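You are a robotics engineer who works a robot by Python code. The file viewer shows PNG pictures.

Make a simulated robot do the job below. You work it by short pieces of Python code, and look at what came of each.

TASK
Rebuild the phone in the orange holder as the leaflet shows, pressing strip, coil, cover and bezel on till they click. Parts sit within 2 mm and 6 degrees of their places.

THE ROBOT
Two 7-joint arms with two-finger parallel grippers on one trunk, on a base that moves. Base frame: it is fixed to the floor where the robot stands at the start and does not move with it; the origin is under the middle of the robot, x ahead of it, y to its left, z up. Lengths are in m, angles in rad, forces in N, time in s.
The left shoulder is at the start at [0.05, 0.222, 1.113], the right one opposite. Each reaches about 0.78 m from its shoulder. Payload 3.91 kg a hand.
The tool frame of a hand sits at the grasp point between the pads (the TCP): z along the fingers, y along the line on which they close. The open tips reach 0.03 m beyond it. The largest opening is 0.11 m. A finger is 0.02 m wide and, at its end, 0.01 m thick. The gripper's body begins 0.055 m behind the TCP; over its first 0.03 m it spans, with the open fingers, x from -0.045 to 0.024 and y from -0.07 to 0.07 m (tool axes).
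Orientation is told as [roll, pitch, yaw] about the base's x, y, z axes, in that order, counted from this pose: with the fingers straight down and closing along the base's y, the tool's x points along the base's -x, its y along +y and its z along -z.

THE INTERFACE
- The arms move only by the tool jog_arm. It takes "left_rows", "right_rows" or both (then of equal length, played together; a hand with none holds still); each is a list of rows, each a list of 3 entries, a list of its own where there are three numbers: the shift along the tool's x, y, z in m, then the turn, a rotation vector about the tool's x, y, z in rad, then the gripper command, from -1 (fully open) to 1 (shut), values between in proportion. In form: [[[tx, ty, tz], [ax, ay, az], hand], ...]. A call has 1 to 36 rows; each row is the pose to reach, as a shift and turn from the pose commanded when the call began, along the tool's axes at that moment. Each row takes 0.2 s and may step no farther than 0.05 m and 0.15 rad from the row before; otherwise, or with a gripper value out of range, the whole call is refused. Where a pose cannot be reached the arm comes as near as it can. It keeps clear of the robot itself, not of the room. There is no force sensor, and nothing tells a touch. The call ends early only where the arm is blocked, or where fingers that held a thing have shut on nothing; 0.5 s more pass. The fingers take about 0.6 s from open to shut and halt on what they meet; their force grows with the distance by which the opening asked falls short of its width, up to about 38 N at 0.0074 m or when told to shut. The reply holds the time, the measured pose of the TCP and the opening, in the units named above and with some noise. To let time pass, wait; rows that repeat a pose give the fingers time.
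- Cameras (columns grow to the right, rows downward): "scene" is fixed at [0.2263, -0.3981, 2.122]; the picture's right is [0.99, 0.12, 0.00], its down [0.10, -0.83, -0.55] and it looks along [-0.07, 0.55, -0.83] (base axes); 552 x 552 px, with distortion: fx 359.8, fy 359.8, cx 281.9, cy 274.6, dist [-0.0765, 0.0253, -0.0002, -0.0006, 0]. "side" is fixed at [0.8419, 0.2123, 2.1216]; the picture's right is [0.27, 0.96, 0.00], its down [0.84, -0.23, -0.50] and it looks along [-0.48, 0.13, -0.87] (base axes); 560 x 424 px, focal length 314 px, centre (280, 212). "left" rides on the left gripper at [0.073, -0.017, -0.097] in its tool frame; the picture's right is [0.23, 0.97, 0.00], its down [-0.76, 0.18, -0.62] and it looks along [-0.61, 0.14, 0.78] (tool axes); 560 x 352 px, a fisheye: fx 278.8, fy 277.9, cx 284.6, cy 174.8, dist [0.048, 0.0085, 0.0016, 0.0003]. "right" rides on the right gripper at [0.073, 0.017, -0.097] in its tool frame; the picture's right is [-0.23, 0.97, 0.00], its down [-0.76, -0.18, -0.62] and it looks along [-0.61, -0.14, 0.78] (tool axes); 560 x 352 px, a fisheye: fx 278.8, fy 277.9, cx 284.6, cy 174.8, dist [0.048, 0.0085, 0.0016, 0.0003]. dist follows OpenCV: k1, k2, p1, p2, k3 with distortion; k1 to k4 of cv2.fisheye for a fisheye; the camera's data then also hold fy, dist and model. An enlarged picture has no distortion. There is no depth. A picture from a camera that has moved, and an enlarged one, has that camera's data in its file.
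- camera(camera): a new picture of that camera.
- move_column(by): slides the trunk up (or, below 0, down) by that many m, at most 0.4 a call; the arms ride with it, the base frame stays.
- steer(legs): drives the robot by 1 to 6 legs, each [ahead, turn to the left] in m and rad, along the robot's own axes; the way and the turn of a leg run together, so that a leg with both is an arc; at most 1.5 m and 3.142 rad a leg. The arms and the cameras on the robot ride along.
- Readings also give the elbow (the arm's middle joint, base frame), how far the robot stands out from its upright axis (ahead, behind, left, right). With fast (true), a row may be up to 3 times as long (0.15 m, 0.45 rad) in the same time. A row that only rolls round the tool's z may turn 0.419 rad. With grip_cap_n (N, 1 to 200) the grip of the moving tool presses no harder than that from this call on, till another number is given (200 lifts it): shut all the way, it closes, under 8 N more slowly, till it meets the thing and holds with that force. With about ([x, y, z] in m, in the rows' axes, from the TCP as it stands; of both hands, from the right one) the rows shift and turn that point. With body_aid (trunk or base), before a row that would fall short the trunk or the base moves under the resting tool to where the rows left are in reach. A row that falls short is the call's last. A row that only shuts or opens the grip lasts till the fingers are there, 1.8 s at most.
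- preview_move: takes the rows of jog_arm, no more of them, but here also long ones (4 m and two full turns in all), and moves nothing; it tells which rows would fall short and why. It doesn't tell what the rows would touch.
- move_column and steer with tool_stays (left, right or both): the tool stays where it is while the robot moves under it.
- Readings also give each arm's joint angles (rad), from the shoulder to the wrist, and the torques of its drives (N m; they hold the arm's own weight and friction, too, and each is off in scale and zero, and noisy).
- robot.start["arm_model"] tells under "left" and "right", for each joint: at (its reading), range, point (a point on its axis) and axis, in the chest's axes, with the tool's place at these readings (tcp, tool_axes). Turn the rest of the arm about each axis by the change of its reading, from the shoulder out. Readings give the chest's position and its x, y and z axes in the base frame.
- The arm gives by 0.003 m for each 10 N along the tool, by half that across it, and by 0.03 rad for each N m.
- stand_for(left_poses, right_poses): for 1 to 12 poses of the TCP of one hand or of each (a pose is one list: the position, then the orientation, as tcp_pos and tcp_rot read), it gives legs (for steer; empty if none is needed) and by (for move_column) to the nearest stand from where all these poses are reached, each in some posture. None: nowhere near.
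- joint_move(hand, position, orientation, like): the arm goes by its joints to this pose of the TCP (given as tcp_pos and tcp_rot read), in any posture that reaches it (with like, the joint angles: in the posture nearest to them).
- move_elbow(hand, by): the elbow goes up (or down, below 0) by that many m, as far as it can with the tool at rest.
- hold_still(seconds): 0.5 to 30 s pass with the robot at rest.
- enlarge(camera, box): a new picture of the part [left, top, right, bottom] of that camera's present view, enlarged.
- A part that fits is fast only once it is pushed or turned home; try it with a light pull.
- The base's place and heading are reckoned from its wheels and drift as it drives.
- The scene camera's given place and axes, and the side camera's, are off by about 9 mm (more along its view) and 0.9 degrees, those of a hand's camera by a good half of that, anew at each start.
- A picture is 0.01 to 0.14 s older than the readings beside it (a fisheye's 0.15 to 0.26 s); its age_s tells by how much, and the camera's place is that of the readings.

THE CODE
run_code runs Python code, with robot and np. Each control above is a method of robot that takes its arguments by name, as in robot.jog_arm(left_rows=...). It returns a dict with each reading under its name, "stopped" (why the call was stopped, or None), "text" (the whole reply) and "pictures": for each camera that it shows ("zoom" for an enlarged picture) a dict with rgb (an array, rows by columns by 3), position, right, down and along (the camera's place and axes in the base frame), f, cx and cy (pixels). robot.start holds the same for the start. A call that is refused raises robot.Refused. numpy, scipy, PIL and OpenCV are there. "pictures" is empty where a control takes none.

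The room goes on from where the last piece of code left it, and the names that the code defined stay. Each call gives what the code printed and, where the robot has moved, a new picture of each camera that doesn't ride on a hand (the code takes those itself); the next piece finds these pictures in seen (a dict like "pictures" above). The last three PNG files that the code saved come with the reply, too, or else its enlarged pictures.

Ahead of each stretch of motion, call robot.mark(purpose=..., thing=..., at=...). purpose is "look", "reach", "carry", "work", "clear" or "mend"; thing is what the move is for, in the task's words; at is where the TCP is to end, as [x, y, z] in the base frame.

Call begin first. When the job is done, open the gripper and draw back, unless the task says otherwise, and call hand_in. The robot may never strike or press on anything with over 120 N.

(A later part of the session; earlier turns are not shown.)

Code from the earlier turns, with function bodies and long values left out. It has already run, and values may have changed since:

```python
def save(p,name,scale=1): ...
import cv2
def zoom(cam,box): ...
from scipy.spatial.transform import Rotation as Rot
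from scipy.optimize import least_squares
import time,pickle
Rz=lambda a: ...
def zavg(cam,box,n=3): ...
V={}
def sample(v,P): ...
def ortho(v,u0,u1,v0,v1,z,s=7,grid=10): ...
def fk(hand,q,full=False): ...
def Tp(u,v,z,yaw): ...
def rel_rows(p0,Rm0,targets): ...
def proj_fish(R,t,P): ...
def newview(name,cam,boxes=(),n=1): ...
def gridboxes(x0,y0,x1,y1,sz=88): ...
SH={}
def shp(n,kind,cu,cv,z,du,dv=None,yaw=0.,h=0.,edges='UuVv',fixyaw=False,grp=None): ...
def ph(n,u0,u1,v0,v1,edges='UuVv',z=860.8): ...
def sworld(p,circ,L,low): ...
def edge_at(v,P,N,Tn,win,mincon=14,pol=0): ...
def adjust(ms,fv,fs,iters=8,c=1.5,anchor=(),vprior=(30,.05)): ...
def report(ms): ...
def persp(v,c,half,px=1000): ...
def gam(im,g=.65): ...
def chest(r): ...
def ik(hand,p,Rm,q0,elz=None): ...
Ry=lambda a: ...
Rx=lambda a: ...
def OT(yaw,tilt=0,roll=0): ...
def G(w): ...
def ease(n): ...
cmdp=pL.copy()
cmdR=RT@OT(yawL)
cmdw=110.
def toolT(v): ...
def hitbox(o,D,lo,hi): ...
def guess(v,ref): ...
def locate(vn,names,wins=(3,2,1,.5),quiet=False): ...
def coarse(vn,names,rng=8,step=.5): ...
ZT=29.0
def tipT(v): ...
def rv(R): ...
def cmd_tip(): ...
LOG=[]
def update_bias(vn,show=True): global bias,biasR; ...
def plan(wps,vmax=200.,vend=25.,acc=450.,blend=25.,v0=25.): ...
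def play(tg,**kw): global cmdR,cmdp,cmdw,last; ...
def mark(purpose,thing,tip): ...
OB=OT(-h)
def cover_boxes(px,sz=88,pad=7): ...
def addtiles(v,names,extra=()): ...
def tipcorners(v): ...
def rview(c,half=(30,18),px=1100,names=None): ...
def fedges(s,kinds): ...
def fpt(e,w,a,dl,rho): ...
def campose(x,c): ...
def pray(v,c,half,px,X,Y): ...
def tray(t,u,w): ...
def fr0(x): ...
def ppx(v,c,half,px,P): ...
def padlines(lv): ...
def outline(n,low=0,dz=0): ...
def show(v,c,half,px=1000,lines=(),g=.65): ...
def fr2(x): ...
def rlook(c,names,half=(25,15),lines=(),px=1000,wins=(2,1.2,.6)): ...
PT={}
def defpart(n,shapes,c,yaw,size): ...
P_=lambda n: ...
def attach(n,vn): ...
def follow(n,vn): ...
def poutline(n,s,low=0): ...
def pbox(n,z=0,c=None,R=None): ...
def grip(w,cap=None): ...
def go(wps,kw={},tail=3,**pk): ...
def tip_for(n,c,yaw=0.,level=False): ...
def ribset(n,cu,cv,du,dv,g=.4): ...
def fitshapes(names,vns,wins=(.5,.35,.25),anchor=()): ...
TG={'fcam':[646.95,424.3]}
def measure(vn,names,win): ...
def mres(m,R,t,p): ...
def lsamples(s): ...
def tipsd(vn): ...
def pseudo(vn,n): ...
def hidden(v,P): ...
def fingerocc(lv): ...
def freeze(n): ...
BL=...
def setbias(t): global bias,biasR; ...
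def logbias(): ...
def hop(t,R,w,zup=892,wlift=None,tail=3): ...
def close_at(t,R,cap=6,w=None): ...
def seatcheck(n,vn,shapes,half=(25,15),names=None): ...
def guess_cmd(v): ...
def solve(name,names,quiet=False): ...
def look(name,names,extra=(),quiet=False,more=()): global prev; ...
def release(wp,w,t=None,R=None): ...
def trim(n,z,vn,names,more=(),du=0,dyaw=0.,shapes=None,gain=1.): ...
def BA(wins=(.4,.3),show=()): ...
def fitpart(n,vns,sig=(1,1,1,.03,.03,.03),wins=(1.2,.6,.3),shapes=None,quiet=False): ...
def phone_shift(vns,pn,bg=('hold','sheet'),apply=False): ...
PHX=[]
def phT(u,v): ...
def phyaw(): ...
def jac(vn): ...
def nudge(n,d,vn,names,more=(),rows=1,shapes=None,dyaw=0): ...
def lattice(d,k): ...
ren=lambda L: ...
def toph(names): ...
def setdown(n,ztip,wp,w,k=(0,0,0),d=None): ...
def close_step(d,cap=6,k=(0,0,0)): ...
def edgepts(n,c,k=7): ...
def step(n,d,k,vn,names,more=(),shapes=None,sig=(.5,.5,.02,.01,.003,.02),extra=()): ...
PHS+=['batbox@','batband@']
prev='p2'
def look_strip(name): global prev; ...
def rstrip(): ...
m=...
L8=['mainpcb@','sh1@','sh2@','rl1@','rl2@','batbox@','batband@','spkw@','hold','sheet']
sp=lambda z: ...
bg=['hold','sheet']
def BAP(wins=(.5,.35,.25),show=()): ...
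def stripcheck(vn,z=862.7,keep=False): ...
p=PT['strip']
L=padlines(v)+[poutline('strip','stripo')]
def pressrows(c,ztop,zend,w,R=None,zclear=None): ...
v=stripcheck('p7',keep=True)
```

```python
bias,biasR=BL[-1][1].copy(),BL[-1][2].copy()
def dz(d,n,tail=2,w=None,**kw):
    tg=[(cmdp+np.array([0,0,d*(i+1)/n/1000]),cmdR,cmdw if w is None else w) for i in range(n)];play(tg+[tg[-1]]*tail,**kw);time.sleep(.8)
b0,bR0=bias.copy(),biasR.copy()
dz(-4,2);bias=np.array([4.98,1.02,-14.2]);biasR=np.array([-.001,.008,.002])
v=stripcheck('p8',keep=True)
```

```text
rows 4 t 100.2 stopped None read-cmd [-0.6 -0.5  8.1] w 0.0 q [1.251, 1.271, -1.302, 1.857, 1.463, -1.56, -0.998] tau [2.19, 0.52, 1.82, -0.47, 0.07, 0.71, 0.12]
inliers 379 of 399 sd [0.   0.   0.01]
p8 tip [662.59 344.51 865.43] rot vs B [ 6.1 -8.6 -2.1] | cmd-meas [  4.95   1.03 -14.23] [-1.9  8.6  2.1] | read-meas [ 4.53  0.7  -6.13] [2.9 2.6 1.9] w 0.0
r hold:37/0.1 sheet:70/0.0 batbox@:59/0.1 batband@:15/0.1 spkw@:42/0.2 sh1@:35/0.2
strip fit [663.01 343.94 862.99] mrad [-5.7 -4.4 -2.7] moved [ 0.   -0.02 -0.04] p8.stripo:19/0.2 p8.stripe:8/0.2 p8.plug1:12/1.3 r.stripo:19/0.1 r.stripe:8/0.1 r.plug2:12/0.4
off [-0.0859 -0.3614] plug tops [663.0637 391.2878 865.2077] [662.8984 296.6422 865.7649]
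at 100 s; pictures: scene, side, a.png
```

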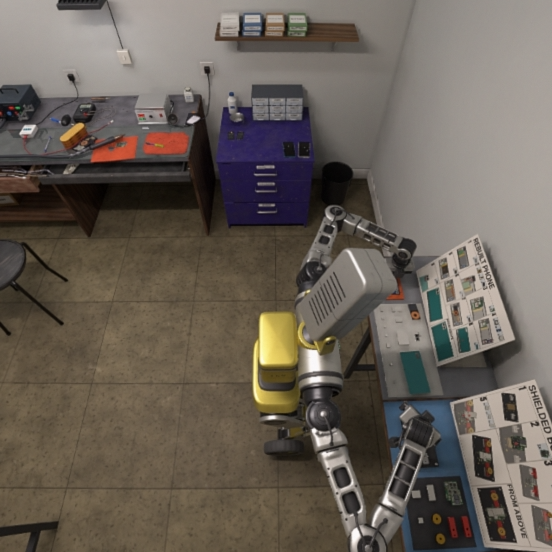

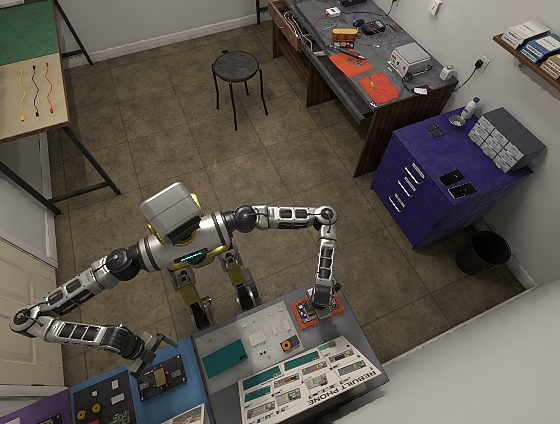

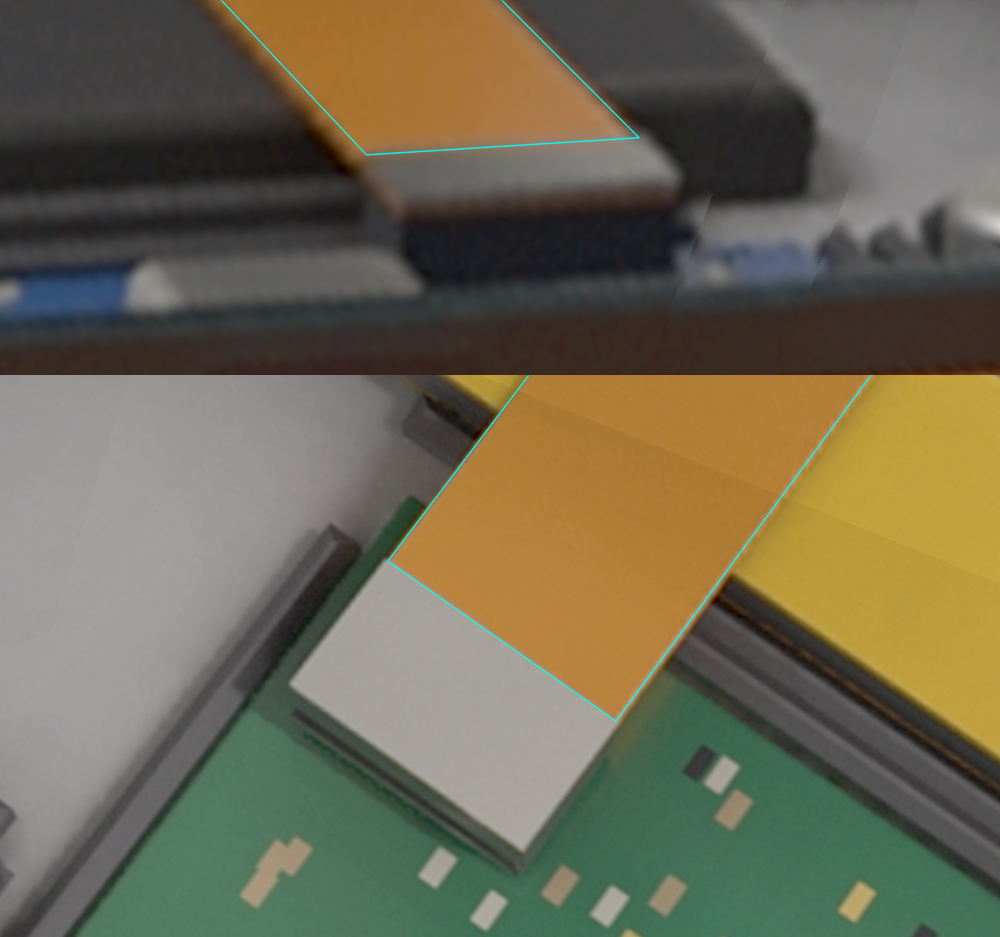

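```python
bias=np.array([5.0,1.25,-5.4]);biasR=np.array([-.0013,.0004,.003])
c,Rc=cmd_tip();R=Rot.from_rotvec(-biasR).as_matrix()@Rc;q=c-bias
one=lambda z,w:plan([([q[0],q[1],z],R,w)])[-1]
mark('work','strip',[q[0],q[1],866.3])
play([one(861,0),one(865,0),one(868,0),one(868,14),one(866.3,14),one(864.9,14),one(864.9,14),one(864.9,0),one(865.6,0),one(866.3,0),one(866.3,0),one(866.3,0)],grip_cap_n=1.5);time.sleep(.8)
v=stripcheck('p9',keep=True)
phone_shift(['p9'],[n for n in L8 if n not in bg])
print(tipT(v)[0]);save(show(V['r'],[655,320,863],(50,14),1200,padlines(v)+[outline('batbox@'),outline('spkw@')]),'b.png')
```

```text
rows 12 t 103.6 stopped stopped in row 12 (left hand): the held thing left the tool; the commanded pose is now the measured one read-cmd [0.5 0.4 0.1] w 0.0 q [1.251, 1.271, -1.297, 1.861, 1.466, -1.569, -0.997] tau [7.79, 2.86, 7.07, 0.1, 0.15, -0.02, 0.12]
inliers 264 of 368 sd [0.01 0.01 0.02]
p9 tip [662.74 344.25 865.89] rot vs B [ 5.5  3.7 -3. ] | cmd-meas [ 4.8   1.29 -4.99] [-1.3 -3.7  3. ] | read-meas [ 5.47  1.74 -4.89] [ 0.5 -8.7  4.7] w 0.0
r hold:37/0.1 sheet:71/0.1 batbox@:61/0.2 batband@:15/0.1 spkw@:42/0.2 sh1@:35/0.4
strip fit [663.04 343.85 862.86] mrad [-10.1   4.7  -4.2] moved [ 0.03 -0.09 -0.13] p9.stripo:19/0.2 p9.stripe:8/0.2 p9.plug1:12/1.3 r.stripo:19/0.1 r.stripe:7/0.1 r.plug2:12/0.4
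off [-0.055  -0.4501] plug tops [663.1831 391.2082 864.8708] [662.8864 296.5662 865.8425]
p9 mainpcb@:59/0.7 sh1@:32/0.7 sh2@:39/0.4 rl1@:15/1.5 rl2@:33/2.4 batbox@:63/0.6 batband@:38/1.3 spkw@:42/0.4 hold:56/0.1 sheet:24/0.2
phone shift [-0.3844 -0.0002  0.6947] [0.012  0.8    0.1731]
[662.7406 344.2485 865.893 ]
at 104 s; pictures: scene, side, a.png, b.png
```

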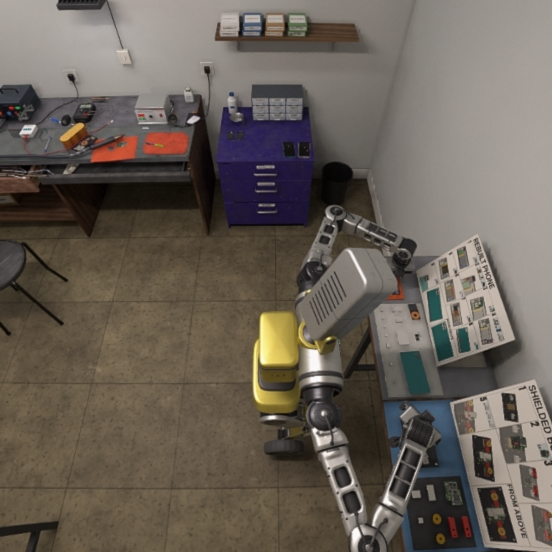

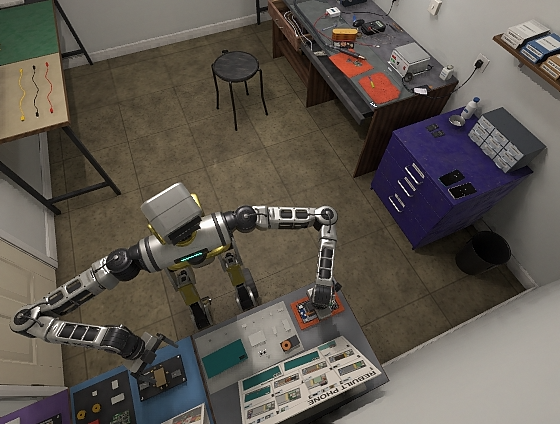

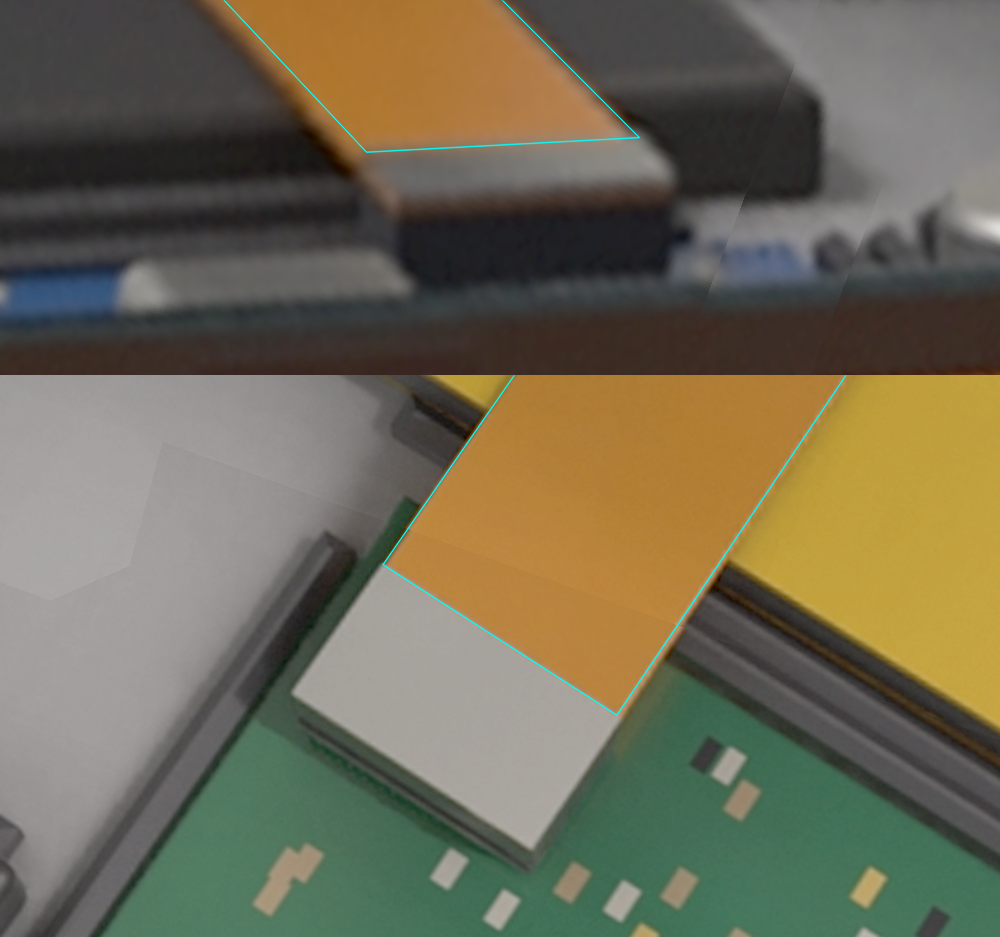

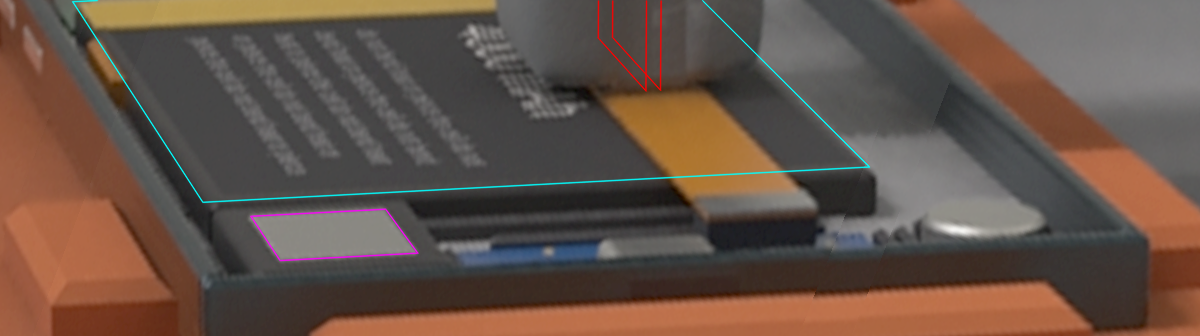

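```python
import inspect
from PIL import Image
ims=[robot.camera(camera=c)['pictures'][c]['rgb'] for c in ('left','right')]
save(np.vstack([cv2.resize(i,None,fx=2,fy=2,interpolation=cv2.INTER_CUBIC) for i in ims]),'a.png')
print(bias,biasR);print([(np.round(b[0]),b[1].round(1),(b[2]*1000).round(0)) for b in BL[-6:]])
print(cmd_tip(),tipT(V[prev]),prev,ZT)
for n in ['coilbox','coilo','coili','cover2','bezbox','bz1','bz2','ped1','ped2','ped3','ped4']: print(n,SH[n]['p'].round(3),SH[n]['kind'])
print(list(V.keys()));print(list(SH.keys()))
import os;print(sorted(f for f in os.listdir('.') if f.endswith('png')),os.getcwd())
```

```text
[ 4.7957  1.2875 -4.993 ] [-0.0013 -0.0037  0.003 ]
[(array([681., 294., 869.]), array([ 5.6,  0.8, -5.4]), array([1., 3., 7.])), (array([664.,  95., 861.]), array([ 5.8, -0.2, -5.1]), array([3., 6., 4.])), (array([649., 347., 870.]), array([ 4.2,  0.9, -5.8]), array([ 7., -2.,  1.])), (array([743.,  -7., 864.]), array([ 6.3,  0.1, -5.5]), array([2., 1., 7.])), (array([744.,  -7., 854.]), array([ 6.9, -0.4, -5.3]), array([-2., -0.,  3.])), (array([662., 344., 869.]), array([ 5.4,  1.5, -5.1]), array([-2., -0.,  3.]))]
(array([667.5363, 345.536 , 860.9   ]), array([[-0.    ,  1.    ,  0.    ],
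       [ 1.    ,  0.    ,  0.0042],
       [ 0.0042,  0.    , -1.    ]])) (array([662.7406, 344.2485, 865.893 ]), array([[ 0.003 ,  1.    , -0.0037],
       [ 1.    , -0.003 ,  0.0055],
       [ 0.0055, -0.0037, -1.    ]])) p9 29.0
coilbox [732.497 200.67  861.572  34.991  69.714   0.066   0.   ] far
coilo [733.558 184.809 861.858  32.405  32.4    -0.      0.   ] flat
coili [733.533 184.821 861.884  12.162  12.     -0.      0.   ] flat
cover2 [684.593 -40.295 860.7    75.493 155.311   0.055   0.   ] far
bezbox [723.667  94.2   855.571  15.854  27.986   0.001   2.432] sil
bz1 [723.335 100.823 856.031   9.154   8.9    -0.      0.   ] flat
bz2 [723.323  87.873 856.034   9.166   8.9    -0.      0.   ] flat
ped1 [604.802  63.756 859.338  11.607  16.587  -0.007   0.   ] far
ped2 [736.338 107.539 859.374   7.767  17.656   0.002   0.   ] far
ped3 [602.711  -9.981 861.35    5.973   7.849   0.004   0.   ] far
ped4 [602.618 -73.597 861.265   6.023   8.057   0.002   0.   ] far
['side0', 'scene0', 'left0', 'right0', 'left1', 'right1', 'left2', 'right2', 'f1', 'r', 'rf1', 'f2', 'f3', 'f4', '_', 'f5', 'rf5', 'f5b', 'f6', 'f7', 'e1', 'e2', 'e3', 'e4', 'c1', 'c2', 'c3', 'c4', 'c5', 'c6', 'rc6', 'm1', 'm2', 'm3', 'rm3', 'm4', 'm5', 'm6', 'm7', 'm8', 'm9', 'm10', 'm11', 's1', 's2', 's3', 's4', 'b1', 'b2', 'b3', 'b4', 'v1', 'v2', 'v3', 'v4', 't1', 't2', 't3', 't4', 't5', 'rt5', 'p1', 'sc', 'p2', 'p3', 'p4', 'p5', 'rp5', 'p6', 'rp6', 'p7', 'rp7', 'p8', 'rp8', 'p9', 'rp9']
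['ymain', 'ysub', 'usbp', 'spkp', 'rc1', 'rc2', 'yband', 'mainpcb', 'sh1', 'sh2', 'subpcb', 'batband', 'batbox', 'coilo', 'coili', 'rl1', 'rl2', 'rbox', 'earslot', 'flens', 'spkw', 'bz1', 'bz2', 'cover', 'stripo', 'mat', 'ped1', 'ped2', 'ped3', 'ped4', 'wall', 'earbox', 'fbox', 'vib', 'spkbox', 'bezbox', 'stripbox', 'coilbox', 'mcon', 'scon', 'usb', 'ribb', 'ribb2', 'green', 'blue', 'fcamp', 'earp', 'vibp', 'wallin', 'tab1', 'tab2', 'tab3', 'rfU', 'rfu', 'rfV', 'rfv', 'hold', 'wallr', 'walli', 'sheet', 'rcp', 'reU', 'reu', 'reV', 'rev', 'rrU', 'rru', 'rrV', 'rrv', 'held', 'flens@', 'fbox@', 'earslot@', 'earbox@', 'rl1@', 'rl2@', 'rbox@', 'mainpcb@', 'sh1@', 'sh2@', 'mcon@', 'rsU', 'rsu', 'rsV', 'rsv', 'rbU', 'rbu', 'rbV', 'rbv', 'rv_U', 'rv_u', 'rv_V', 'rv_v', 'ymain#', 'ysub#', 'usbp#', 'spkp#', 'rc1#', 'rc2#', 'yband#', 'green#', 'rrU#', 'ribb#', 'ribb2#', 'flens@#', 'spkw@', 'subpcb@', 'scon@', 'batbox@', 'batband@', 'cwin', 'plug1', 'plug2', 'sheet2', 'stripe', 'cover2', 'cwin2']
['a.png', 'b.png', 'c.png', 'left.png', 'right.png'] /workdir/runs/start0
at 104 s; pictures: a.png
```

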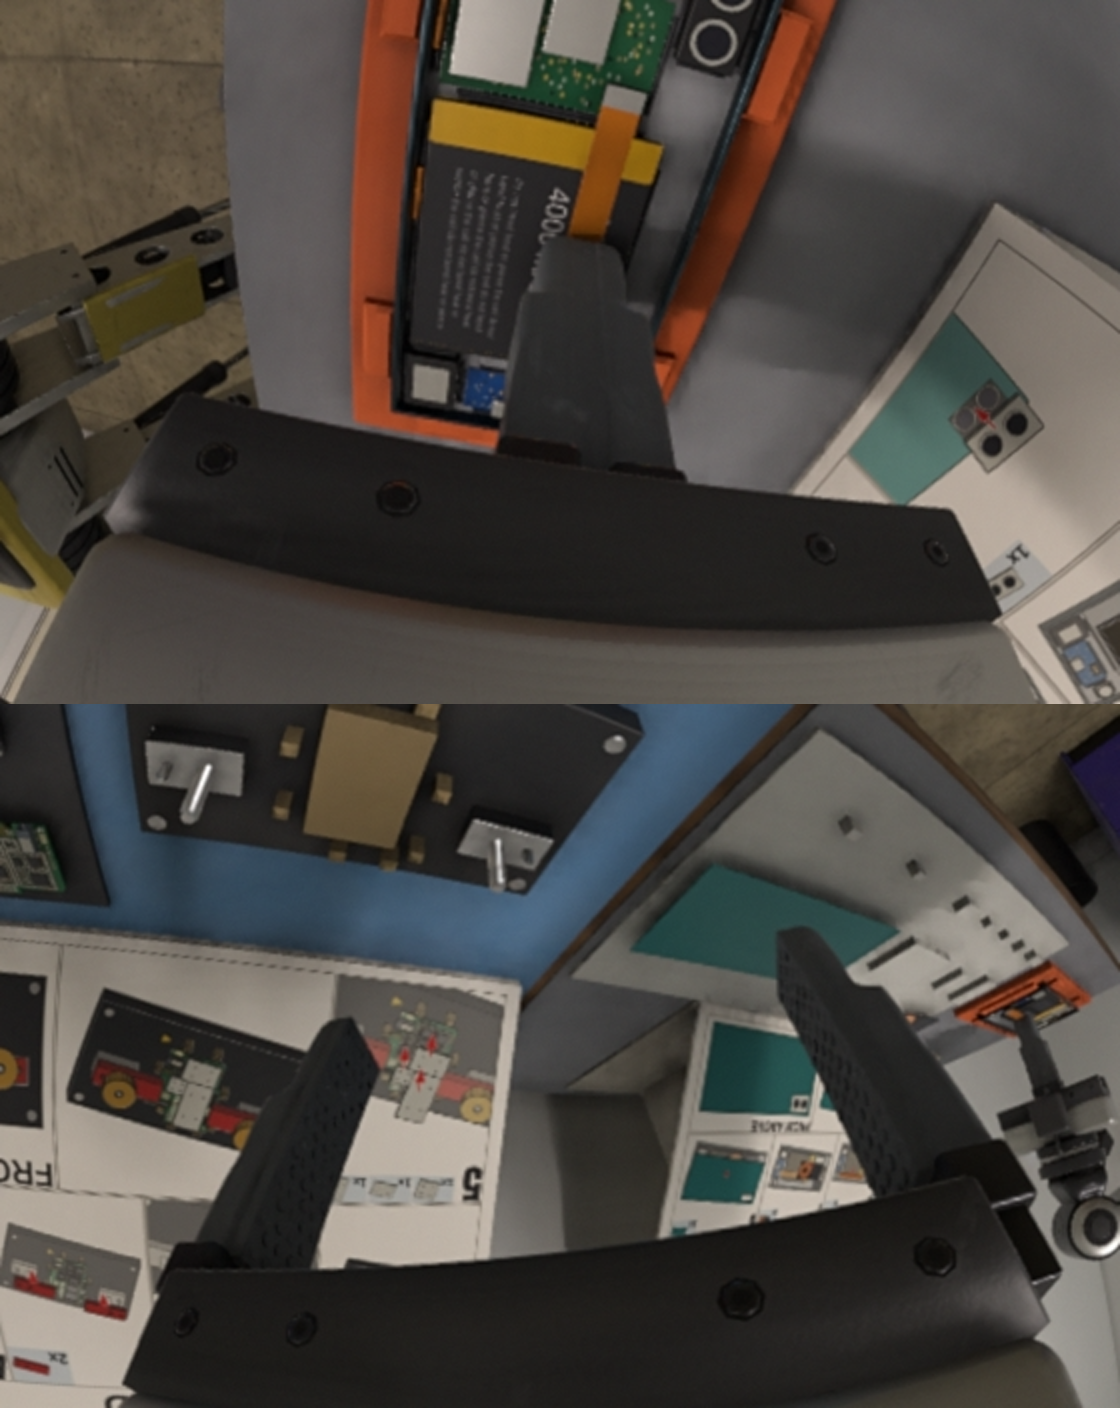

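```python
print(PHS)
x=phone_shift(['p9'],['mainpcb@','sh1@','sh2@','rl1@','rl2@','spkw@'])
cc=np.array([732.5,200.7,861.5])
ok=[]
for k,v in V.items():
    if k in('_',) or 'full' not in v or v['cam']!='left': continue
    try:
        q=proj_fish(v['R'],v['t'],cc[None]/1000)[0];hd=hidden(v,cc[None])[0]
        if 0<q[0]<560 and 0<q[1]<352 and not hd: ok.append((k,q.round(),round(np.linalg.norm(v['t']*1000-cc)),(v['t']*1000).round(),len(v['tiles'])))
    except Exception as e: print(k,e)
for o in ok: print(o)
```

```text
['ymain', 'ysub', 'usbp', 'spkp', 'rc1', 'rc2', 'yband', 'green', 'blue', 'rcp', 'fcamp', 'earp', 'vibp', 'rrU', 'ribb', 'ribb2', 'tab1', 'tab2', 'tab3', 'wall', 'wallr', 'walli', 'flens@', 'mainpcb@', 'sh1@', 'sh2@', 'mcon@', 'earslot@', 'rl1@', 'rl2@', 'rsU', 'rsu', 'rsV', 'rsv', 'rbU', 'rbu', 'rbV', 'rbv', 'rv_U', 'rv_u', 'rv_V', 'rv_v', 'spkw@', 'subpcb@', 'scon@', 'batbox@', 'batband@']
p9 mainpcb@:59/0.6 sh1@:32/0.5 sh2@:39/0.5 rl1@:15/1.6 rl2@:33/2.4 spkw@:42/0.4 hold:56/0.2 sheet:24/0.2
phone shift [-0.4087 -0.0001  0.6122] [0.0131 0.8    0.1835]
('left1', array([111., 105.]), 456, array([ 535.,  420., 1209.]), 16)
('left2', array([191., 200.]), 333, array([ 570.,  382., 1089.]), 16)
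('f1', array([501.,  86.]), 207, array([ 588.,  212., 1008.]), 13)
('f2', array([518.,  99.]), 195, array([586., 213., 990.]), 11)
('f3', array([522., 100.]), 193, array([587., 212., 989.]), 11)
('f4', array([524., 103.]), 194, array([585., 211., 987.]), 12)
('e1', array([492., 146.]), 199, array([588., 247., 990.]), 9)
('e2', array([491., 148.]), 199, array([587., 248., 989.]), 8)
('c1', array([457., 196.]), 213, array([587., 289., 989.]), 14)
('c2', array([458., 197.]), 213, array([586., 289., 989.]), 12)
('m2', array([387., 182.]), 174, array([648., 287., 987.]), 10)
('s1', array([306.,  11.]), 122, array([723., 209., 983.]), 8)
('s2', array([306.,  11.]), 122, array([723., 209., 983.]), 7)
('b1', array([427., 111.]), 156, array([647., 238., 987.]), 7)
('b2', array([425., 110.]), 155, array([649., 238., 987.]), 7)
('v1', array([552.,  48.]), 195, array([586., 177., 988.]), 9)
('v2', array([549.,  44.]), 195, array([588., 175., 989.]), 9)
at 104 s; pictures: none, as the robot has not moved
```

```python
import copy
SHbak=copy.deepcopy(SH)
x=phone_shift(['p9'],['mainpcb@','sh1@','sh2@','spkw@','wallr'],apply=True);PHX.append(x);print(PHX,phT(652.8,356.6),phyaw())
v=V['p9']
m=measure('p9',L8+['wallr','tab1','tab2','tab3'],.6);report(m)
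L=[outline(n) for n in ['rl1@','rl2@','sh1@','sh2@','batbox@','batband@','tab1','tab2','tab3','wallr']]
v['tiles']+=[zoom('left',b) for b in gridboxes(180,0,420,230,80)]
save(show(v,np.array([652,385,864]),(45,45),1100,L),'a.png')
save(np.hstack([show(V[k],cc,(42,42),700,[]) for k in ('m2','s1')]),'b.png')
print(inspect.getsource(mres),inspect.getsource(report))
```

```text
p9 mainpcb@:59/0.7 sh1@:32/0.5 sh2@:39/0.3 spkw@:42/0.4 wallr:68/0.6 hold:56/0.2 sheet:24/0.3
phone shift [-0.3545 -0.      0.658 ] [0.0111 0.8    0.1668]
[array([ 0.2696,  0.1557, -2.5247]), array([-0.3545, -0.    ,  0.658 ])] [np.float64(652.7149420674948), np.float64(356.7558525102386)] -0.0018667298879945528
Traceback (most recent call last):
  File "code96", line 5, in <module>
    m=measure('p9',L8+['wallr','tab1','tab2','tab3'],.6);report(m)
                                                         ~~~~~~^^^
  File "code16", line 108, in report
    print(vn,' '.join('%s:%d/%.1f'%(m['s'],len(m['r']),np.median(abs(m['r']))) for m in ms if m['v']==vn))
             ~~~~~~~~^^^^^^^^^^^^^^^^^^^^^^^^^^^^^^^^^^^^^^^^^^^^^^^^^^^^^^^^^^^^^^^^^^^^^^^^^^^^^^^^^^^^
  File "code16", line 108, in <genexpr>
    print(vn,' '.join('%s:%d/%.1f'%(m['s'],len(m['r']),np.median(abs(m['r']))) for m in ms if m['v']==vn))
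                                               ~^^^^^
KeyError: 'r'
at 104 s; pictures: none, as the robot has not moved
```

```python
L=[outline(n) for n in ['rl1@','rl2@','sh1@','sh2@','batbox@','batband@','tab1','tab2','tab3','wallr']]
v['tiles']+=[zoom('left',b) for b in gridboxes(180,0,420,230,80)]
save(show(v,np.array([652,385,864]),(45,45),1100,L),'a.png')
save(np.hstack([show(V[k],cc,(42,42),700,[]) for k in ('m2','s1')]),'b.png')
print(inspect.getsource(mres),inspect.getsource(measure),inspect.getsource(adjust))
```

```text
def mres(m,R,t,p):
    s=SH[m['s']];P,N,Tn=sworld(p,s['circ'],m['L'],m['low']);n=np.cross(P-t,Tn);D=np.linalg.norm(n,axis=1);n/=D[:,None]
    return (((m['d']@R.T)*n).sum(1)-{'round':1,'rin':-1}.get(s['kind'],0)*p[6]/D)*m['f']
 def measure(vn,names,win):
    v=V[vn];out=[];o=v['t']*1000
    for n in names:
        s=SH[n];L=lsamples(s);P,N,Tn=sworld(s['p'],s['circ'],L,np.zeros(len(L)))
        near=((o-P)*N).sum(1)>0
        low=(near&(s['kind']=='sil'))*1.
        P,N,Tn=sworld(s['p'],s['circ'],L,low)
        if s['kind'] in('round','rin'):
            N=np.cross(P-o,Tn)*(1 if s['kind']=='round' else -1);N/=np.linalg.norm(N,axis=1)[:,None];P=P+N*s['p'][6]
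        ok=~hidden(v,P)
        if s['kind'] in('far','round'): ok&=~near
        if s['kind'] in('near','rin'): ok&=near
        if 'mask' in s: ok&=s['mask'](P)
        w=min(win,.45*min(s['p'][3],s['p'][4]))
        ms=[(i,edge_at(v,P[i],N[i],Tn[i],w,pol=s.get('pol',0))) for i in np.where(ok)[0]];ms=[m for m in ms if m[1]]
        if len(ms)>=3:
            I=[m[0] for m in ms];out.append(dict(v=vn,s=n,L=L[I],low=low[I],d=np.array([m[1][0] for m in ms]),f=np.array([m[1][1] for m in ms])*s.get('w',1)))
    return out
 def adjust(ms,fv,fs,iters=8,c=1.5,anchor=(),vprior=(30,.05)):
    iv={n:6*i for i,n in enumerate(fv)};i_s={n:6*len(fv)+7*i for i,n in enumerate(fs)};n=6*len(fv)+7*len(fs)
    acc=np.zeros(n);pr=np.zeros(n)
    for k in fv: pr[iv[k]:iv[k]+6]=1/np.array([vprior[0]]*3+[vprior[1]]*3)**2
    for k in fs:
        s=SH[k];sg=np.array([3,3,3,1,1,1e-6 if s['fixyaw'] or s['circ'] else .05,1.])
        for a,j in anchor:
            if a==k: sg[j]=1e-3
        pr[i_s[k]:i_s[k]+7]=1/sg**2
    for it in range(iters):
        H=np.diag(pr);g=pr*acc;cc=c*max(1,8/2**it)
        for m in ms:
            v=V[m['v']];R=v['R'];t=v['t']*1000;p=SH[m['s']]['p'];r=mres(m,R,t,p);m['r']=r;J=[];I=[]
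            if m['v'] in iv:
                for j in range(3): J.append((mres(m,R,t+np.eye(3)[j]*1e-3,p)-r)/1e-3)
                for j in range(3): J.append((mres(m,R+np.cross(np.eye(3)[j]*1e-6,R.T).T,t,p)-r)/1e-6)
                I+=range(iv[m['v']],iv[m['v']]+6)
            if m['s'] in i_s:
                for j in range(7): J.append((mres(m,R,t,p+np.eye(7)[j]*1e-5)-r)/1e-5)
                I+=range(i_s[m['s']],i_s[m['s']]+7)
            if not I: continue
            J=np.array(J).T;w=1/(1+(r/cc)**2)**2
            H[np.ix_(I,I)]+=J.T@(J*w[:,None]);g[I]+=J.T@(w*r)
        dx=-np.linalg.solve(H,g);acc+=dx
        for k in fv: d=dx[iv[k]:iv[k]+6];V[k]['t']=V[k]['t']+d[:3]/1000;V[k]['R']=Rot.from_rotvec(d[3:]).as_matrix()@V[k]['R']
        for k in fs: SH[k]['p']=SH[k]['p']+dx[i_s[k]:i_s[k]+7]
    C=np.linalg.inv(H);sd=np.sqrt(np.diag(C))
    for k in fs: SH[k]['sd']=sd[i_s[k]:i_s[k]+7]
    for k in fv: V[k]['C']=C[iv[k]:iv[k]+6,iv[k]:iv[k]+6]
at 104 s; pictures: a.png, b.png
```

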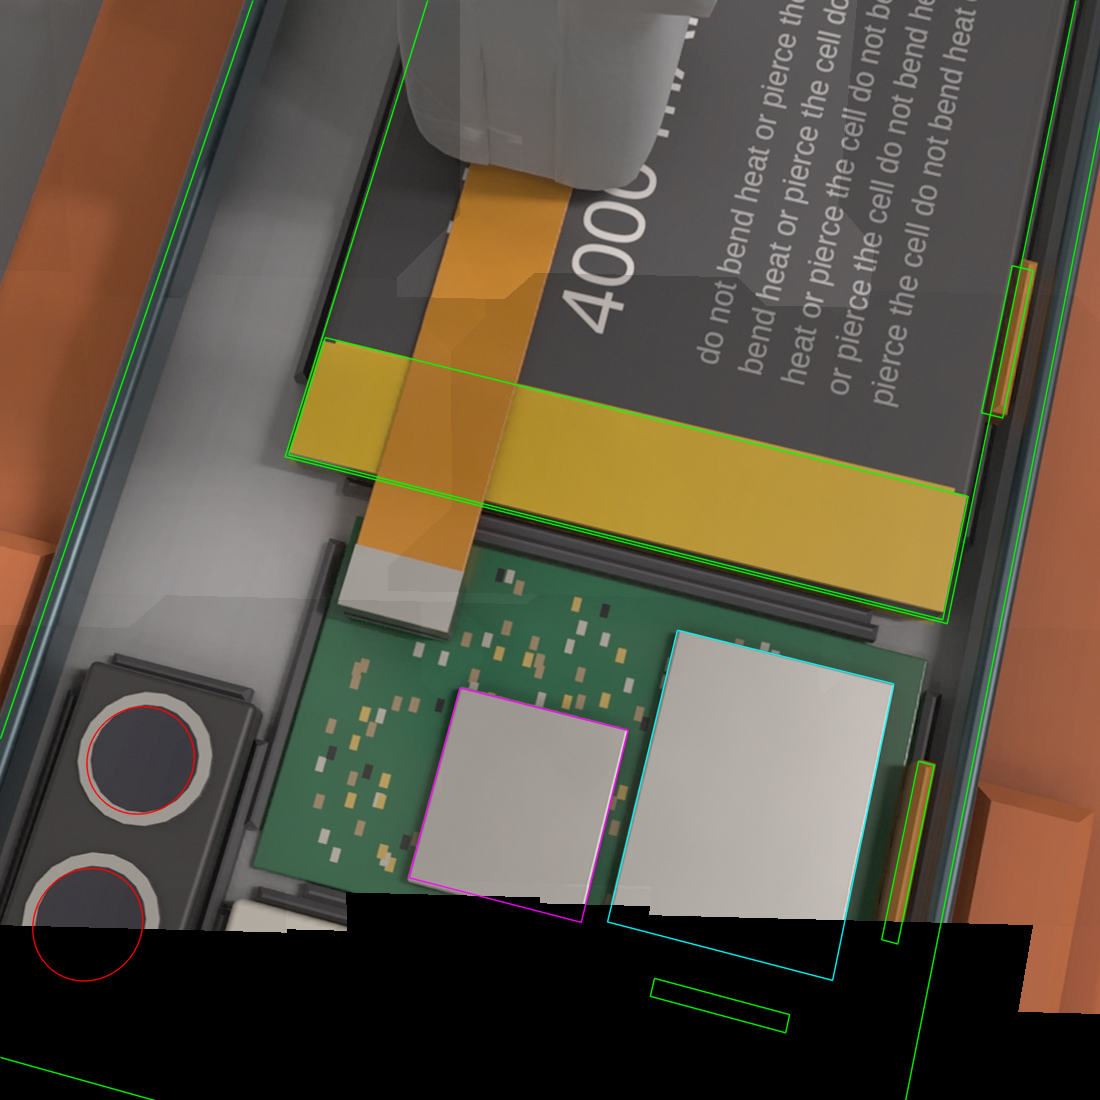

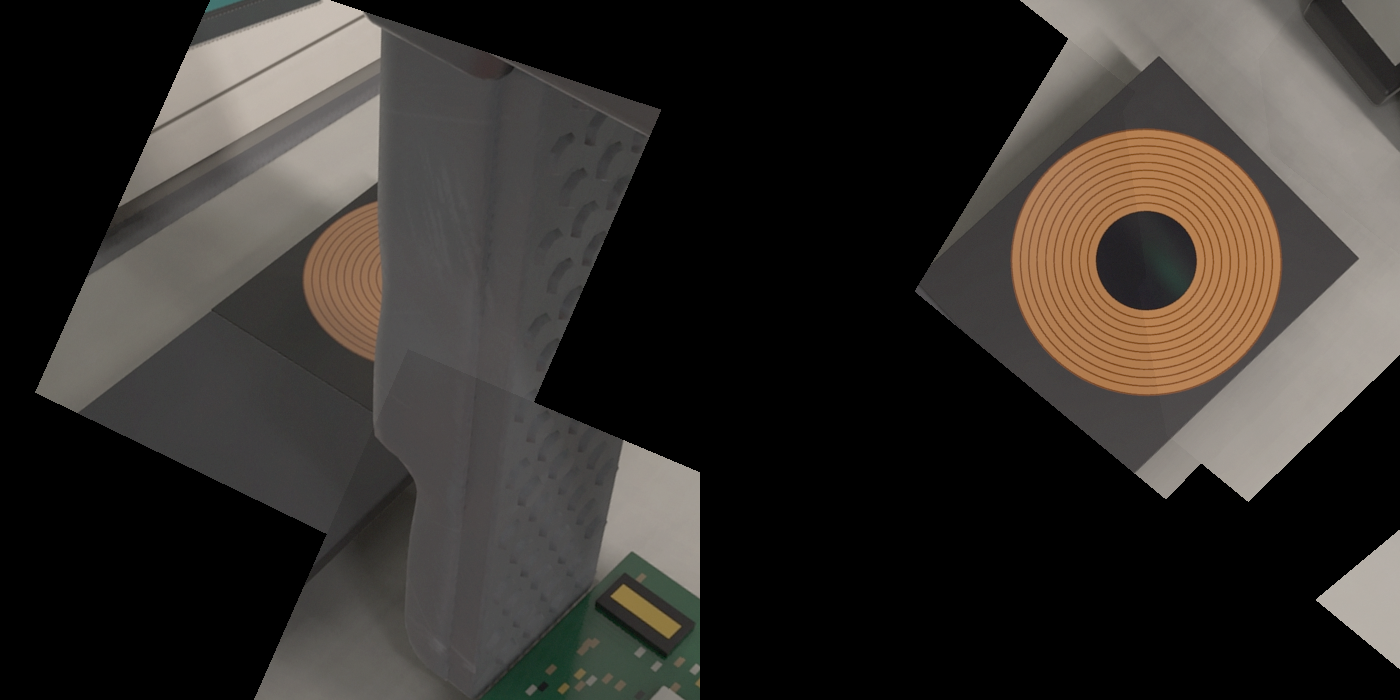

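```python
def shift_group(vn,names,also=(),wins=(.8,.5,.3)):
    for w in wins:
        M=measure(vn,names,w);v=V[vn];c=np.mean([SH[n]['p'][:3] for n in names],0)
        def mv(p,x): q=p.copy();q[:3]=Rz(x[2]/1000)@(p[:3]-c)+c+[x[0],x[1],0];q[5]+=x[2]/1000;return q
        def f(x):
            for m in M: m['r']=mres(m,v['R'],v['t']*1000,mv(SH[m['s']]['p'],x))
            return np.concatenate([x/[1,1,5]]+[m['r'] for m in M])
        s=least_squares(f,np.zeros(3),loss='soft_l1',f_scale=.7);f(s.x)
        for n in list(names)+list(also): SH[n]['p']=mv(SH[n]['p'],s.x)
        print(s.x.round(2),end=' ')
    report(M)
shift_group('p9',['rl1@','rl2@']);shift_group('p9',['batbox@','batband@'])
for n in ['rl1@','rl2@','batbox@','batband@','sh1@','sh2@','mainpcb@','tab1','tab2','tab3','wall','wallr','walli','earslot@','flens@']: print(n,SH[n]['p'].round(3))
print(TG)
save(np.vstack([np.hstack([show(V[k],cc,(45,35),700,[],.5) for k in ks]) for ks in (('left2','right2'),('c1','b1'))]),'b.png')
```

```text
[-0.22 -0.22 -7.84] [ 0.   -0.   -0.89] [ 0.   -0.   -0.15] p9 rl1@:17/0.1 rl2@:33/0.2
[ 0.04 -0.16 -0.18] [-0.   -0.01 -0.34] [-0.01 -0.   -0.11] p9 batbox@:61/1.5 batband@:38/0.6
rl1@ [678.534 422.54  865.936   8.384   8.2    -0.008   0.   ]
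rl2@ [678.383 409.602 865.928   8.375   8.2    -0.008   0.   ]
batbox@ [647.314 345.974 864.711  55.636  73.69   -0.002   3.263]
batband@ [647.456 377.285 864.771  54.954  10.623  -0.002   0.   ]
sh1@ [631.368 400.588 863.257  17.912  23.87    0.005   0.   ]
sh2@ [649.238 405.406 863.191  13.922  15.491   0.005   0.   ]
mainpcb@ [644.264 400.634 861.749  48.675  29.9     0.005   0.   ]
tab1 [630.606 416.481 865.587  10.505   1.363  -0.002   0.   ]
tab2 [619.024 401.591 865.171   1.262  14.097  -0.002   0.   ]
tab3 [619.069 357.347 863.3     1.808  13.739  -0.002   0.   ]
wall [652.833 356.747 865.836  75.23  155.137  -0.002   0.   ]
wallr [652.623 356.768 866.263  73.921 153.793  -0.002   0.5  ]
walli [653.176 357.275 865.578  73.677 153.471  -0.002   0.5  ]
earslot@ [661.401 423.65  864.777   9.975   4.011  -0.003   0.   ]
flens@ [646.654 424.478 865.52    5.228   5.3    -0.002   0.   ]
{'fcam': [646.88, 424.27], 'ear': [661.78, 423.76], 'rcam': [678.69, 416.29], 'main': [np.float64(644.760000498114), np.float64(400.5068350782144)], 'spk': [np.float64(628.0121274153339), np.float64(294.4287810462749)], 'sub': [np.float64(655.8970900312131), np.float64(292.3983722423581)], 'vib': [np.float64(681.303371426714), np.float64(294.8542357671953)], 'bat': [np.float64(648.0718103798321), np.float64(345.76829915234816)], 'strip': [np.float64(663.0913103355338), np.float64(344.2998840477234), 862.7]}
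at 104 s; pictures: b.png
```

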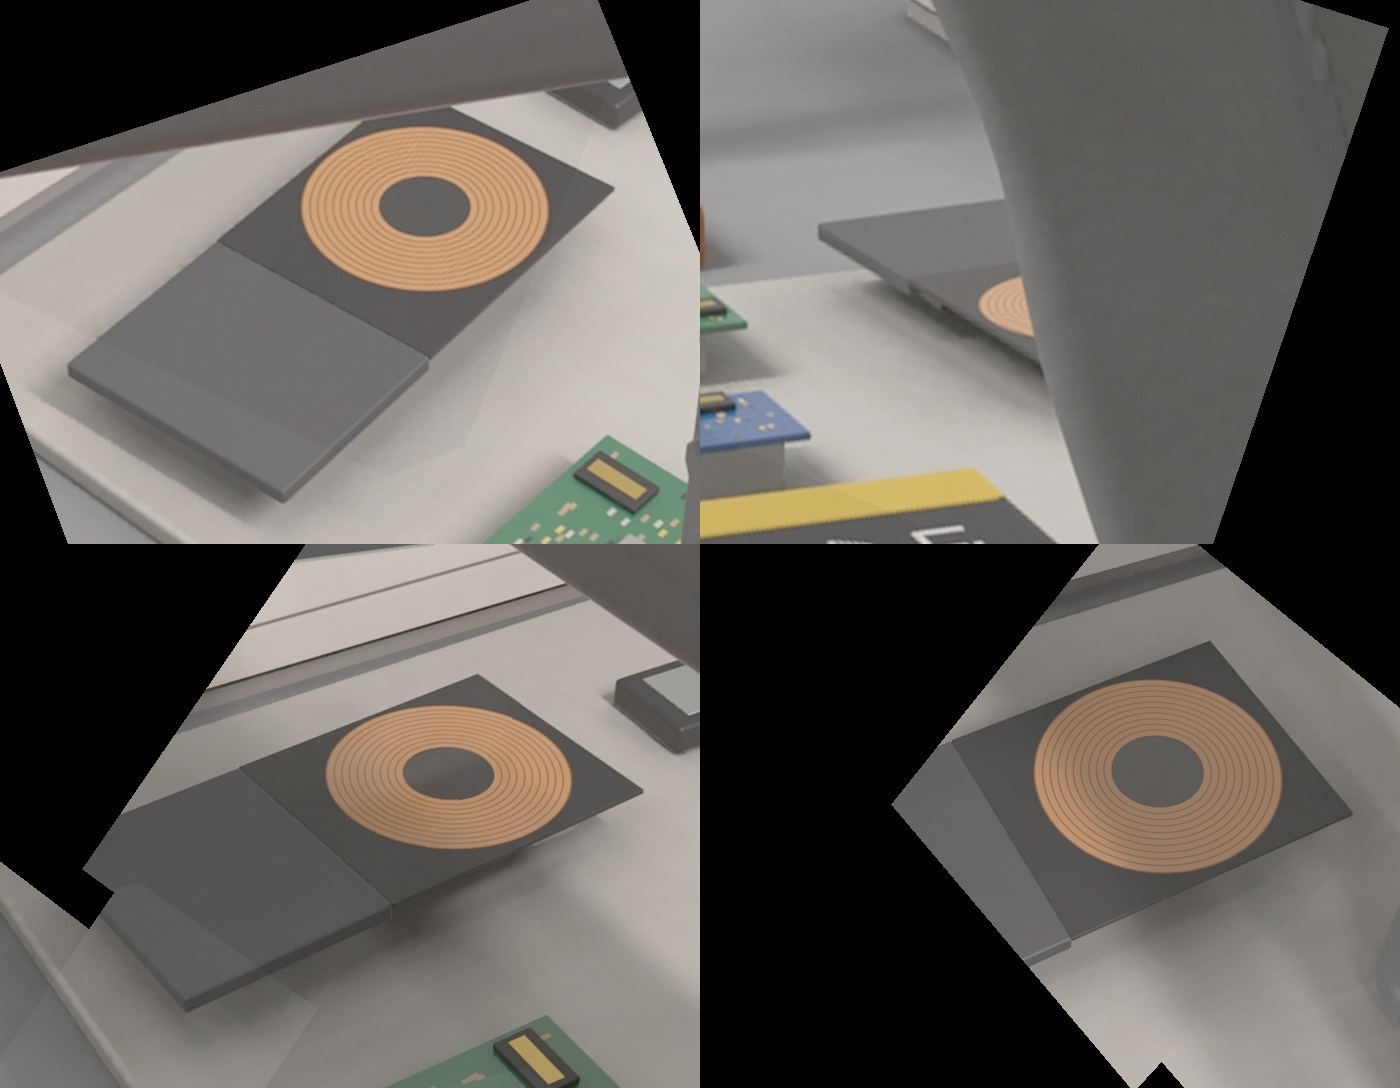

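```python
def hop(t,R,w,zup=892,wlift=None,tail=3,**kw):
    setbias(t);c,Rc=cmd_tip();c=c-bias;Rc=Rot.from_rotvec(-biasR).as_matrix()@Rc
    go([([c[0],c[1],zup],Rc,cmdw if wlift is None else wlift),([t[0],t[1],zup],R,w),(t,R,w)],blend=22,tail=tail,kw=kw)
p=SH['coilbox']['p'];ya=p[5]
defpart('coil',['coilbox','coilo','coili'],[p[0],p[1],859.55],ya,[35,69.7,2.03])
t=np.r_[p[:2],859.6]+Rz(ya)@[0,15,0];print(t)
mark('reach','coil',t)
hop(t,Rz(ya)@OB,48,zup=890,grip_cap_n=30)
v=look('k1',['coilbox','coilo','coili','sheet','hold'],more=['mat'],extra=[edgepts('coil',PT['coil']['c']+[0,0,2])])
save(show(v,t,(45,35),1100,padlines(v)+[pbox('coil')],.55),'a.png');save(cv2.resize(v['full']['rgb'],None,fx=2,fy=2),'b.png')
pt,Rt=tipT(v);print(Rt.T@(PT['coil']['c']-pt),rv(Rt@(Rz(ya)@OB).T)*1000)
```

```text
[731.5125 215.6375 859.6   ]
rows 12 t 106.1 stopped None read-cmd [0.4 0.2 0.8] w 0.0492 q [1.306, 0.817, -1.325, 1.653, 1.391, -1.637, -0.698] tau [10.71, 1.88, 7.37, 0.44, 0.14, -0.05, 0.13]
k1 coilbox:48/0.3 coilo:48/0.3 coili:48/0.1 sheet:29/0.1 hold:43/0.1
inliers 212 of 216 sd [0.01 0.02 0.02]
k1 tip [731.44 215.58 860.06] rot vs B [ 1.7 -4.  66.3] | cmd-meas [ 5.59  0.77 -6.11] [-0.4  5.2  2.4] | read-meas [ 6.17  1.03 -5.26] [1.4 0.1 3.5] w 0.0492
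[-14.9532   0.0692   0.4901] [ 1.8488 -3.9314  0.5501]
at 106 s; pictures: scene, side, a.png, b.png
```

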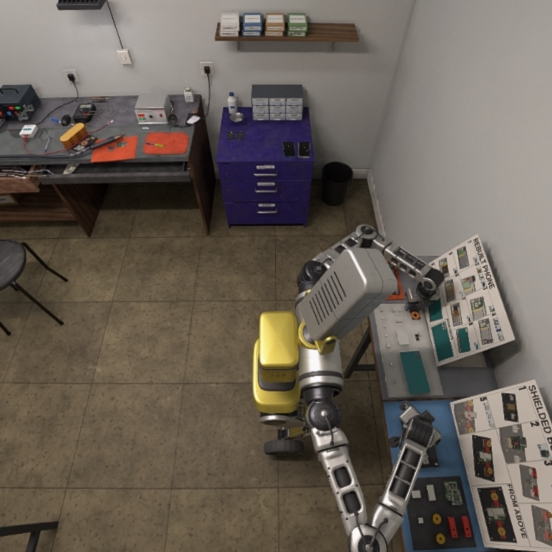

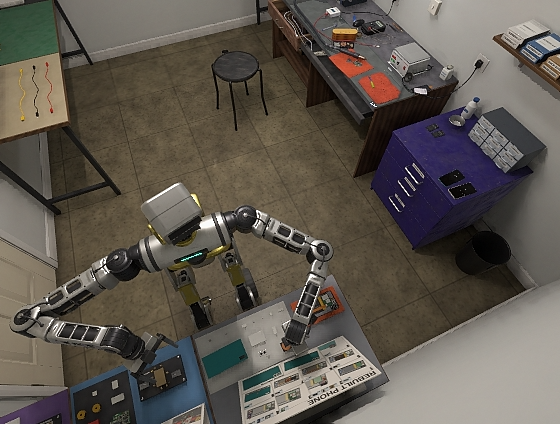

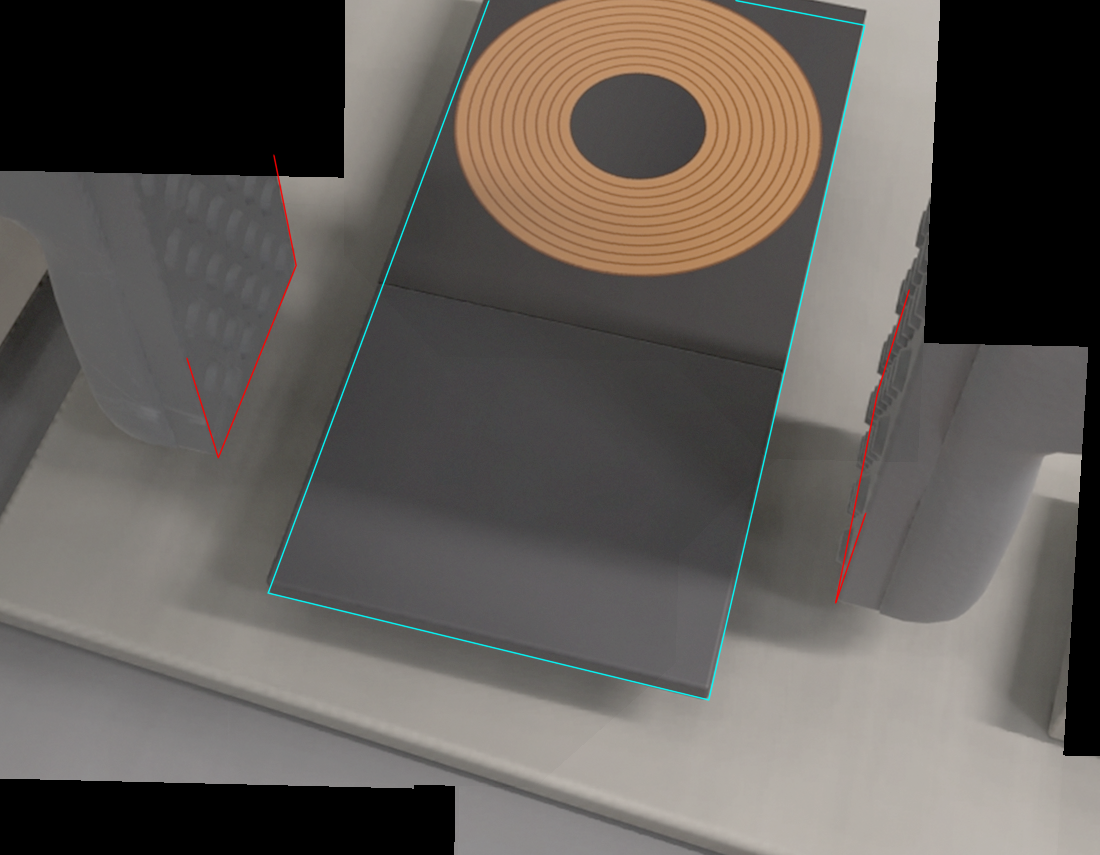

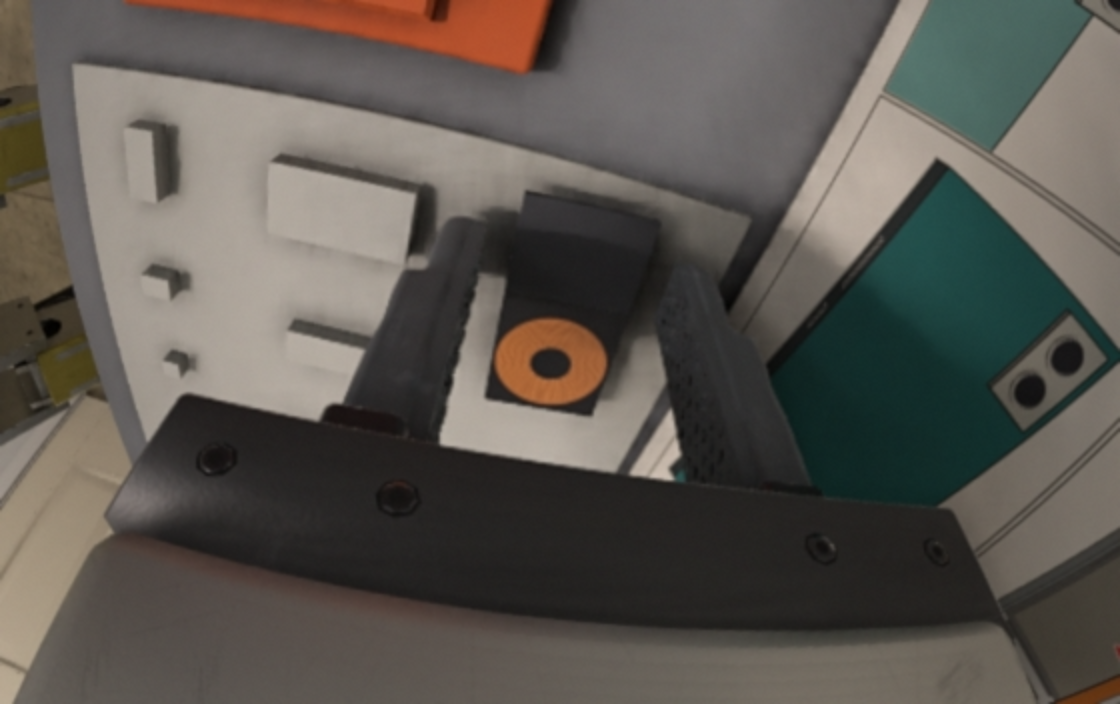

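```python
logbias()
close_step([0,0,0],6)
v=look('k2',['coilbox','coilo','coili','sheet','hold'],more=['mat'],extra=[edgepts('coil',PT['coil']['c']+[0,0,2])])
m=locate('k2',['sheet','hold','mat'],(.5,.3),True);report(m);print(tipT(v)[0],tipsd('k2'))
V['k1b']=dict(V['k1']);m=locate('k1b',['sheet','hold','mat'],(.5,.3),True);report(m);print(tipT(V['k1b'])[0])
fitpart('coil',['k2']);attach('coil','k2')
save(show(v,t,(45,35),1100,padlines(v)+[pbox('coil')],.55),'a.png')
```

```text
rows 1 t 108.0 stopped None read-cmd [0.3 0.3 0.8] w 0.0347 q [1.306, 0.817, -1.325, 1.653, 1.391, -1.637, -0.698] tau [10.77, 0.99, 7.24, 0.63, 0.13, 0.01, 0.13]
k2 coilbox:39/0.2 coilo:44/0.2 coili:48/0.1 sheet:29/0.1 hold:43/0.1
inliers 202 of 203 sd [0.01 0.02 0.02]
k2 tip [731.52 215.83 860.01] rot vs B [ 1.9 -3.4 66.5] | cmd-meas [ 5.5   0.52 -6.06] [-0.6  4.6  2.1] | read-meas [ 6.    0.9  -5.21] [ 1.3 -0.5  3.3] w 0.0347
k2 sheet:29/0.0 hold:43/0.1 mat:27/0.3
[731.4634 215.8387 860.2503] [0.107  0.0326 0.1171]
k1b sheet:29/0.1 hold:43/0.1 mat:29/0.4
[731.5662 215.6276 860.4218]
coil fit [732.49 200.44 859.46] mrad [-3.1 -3.1 66.6] moved [-0.01 -0.23 -0.09] k2.coilbox:39/0.2 k2.coilo:48/0.1 k2.coili:48/0.1
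 in hand [-15.43   0.     0.77]
at 108 s; pictures: scene, side, a.png
```

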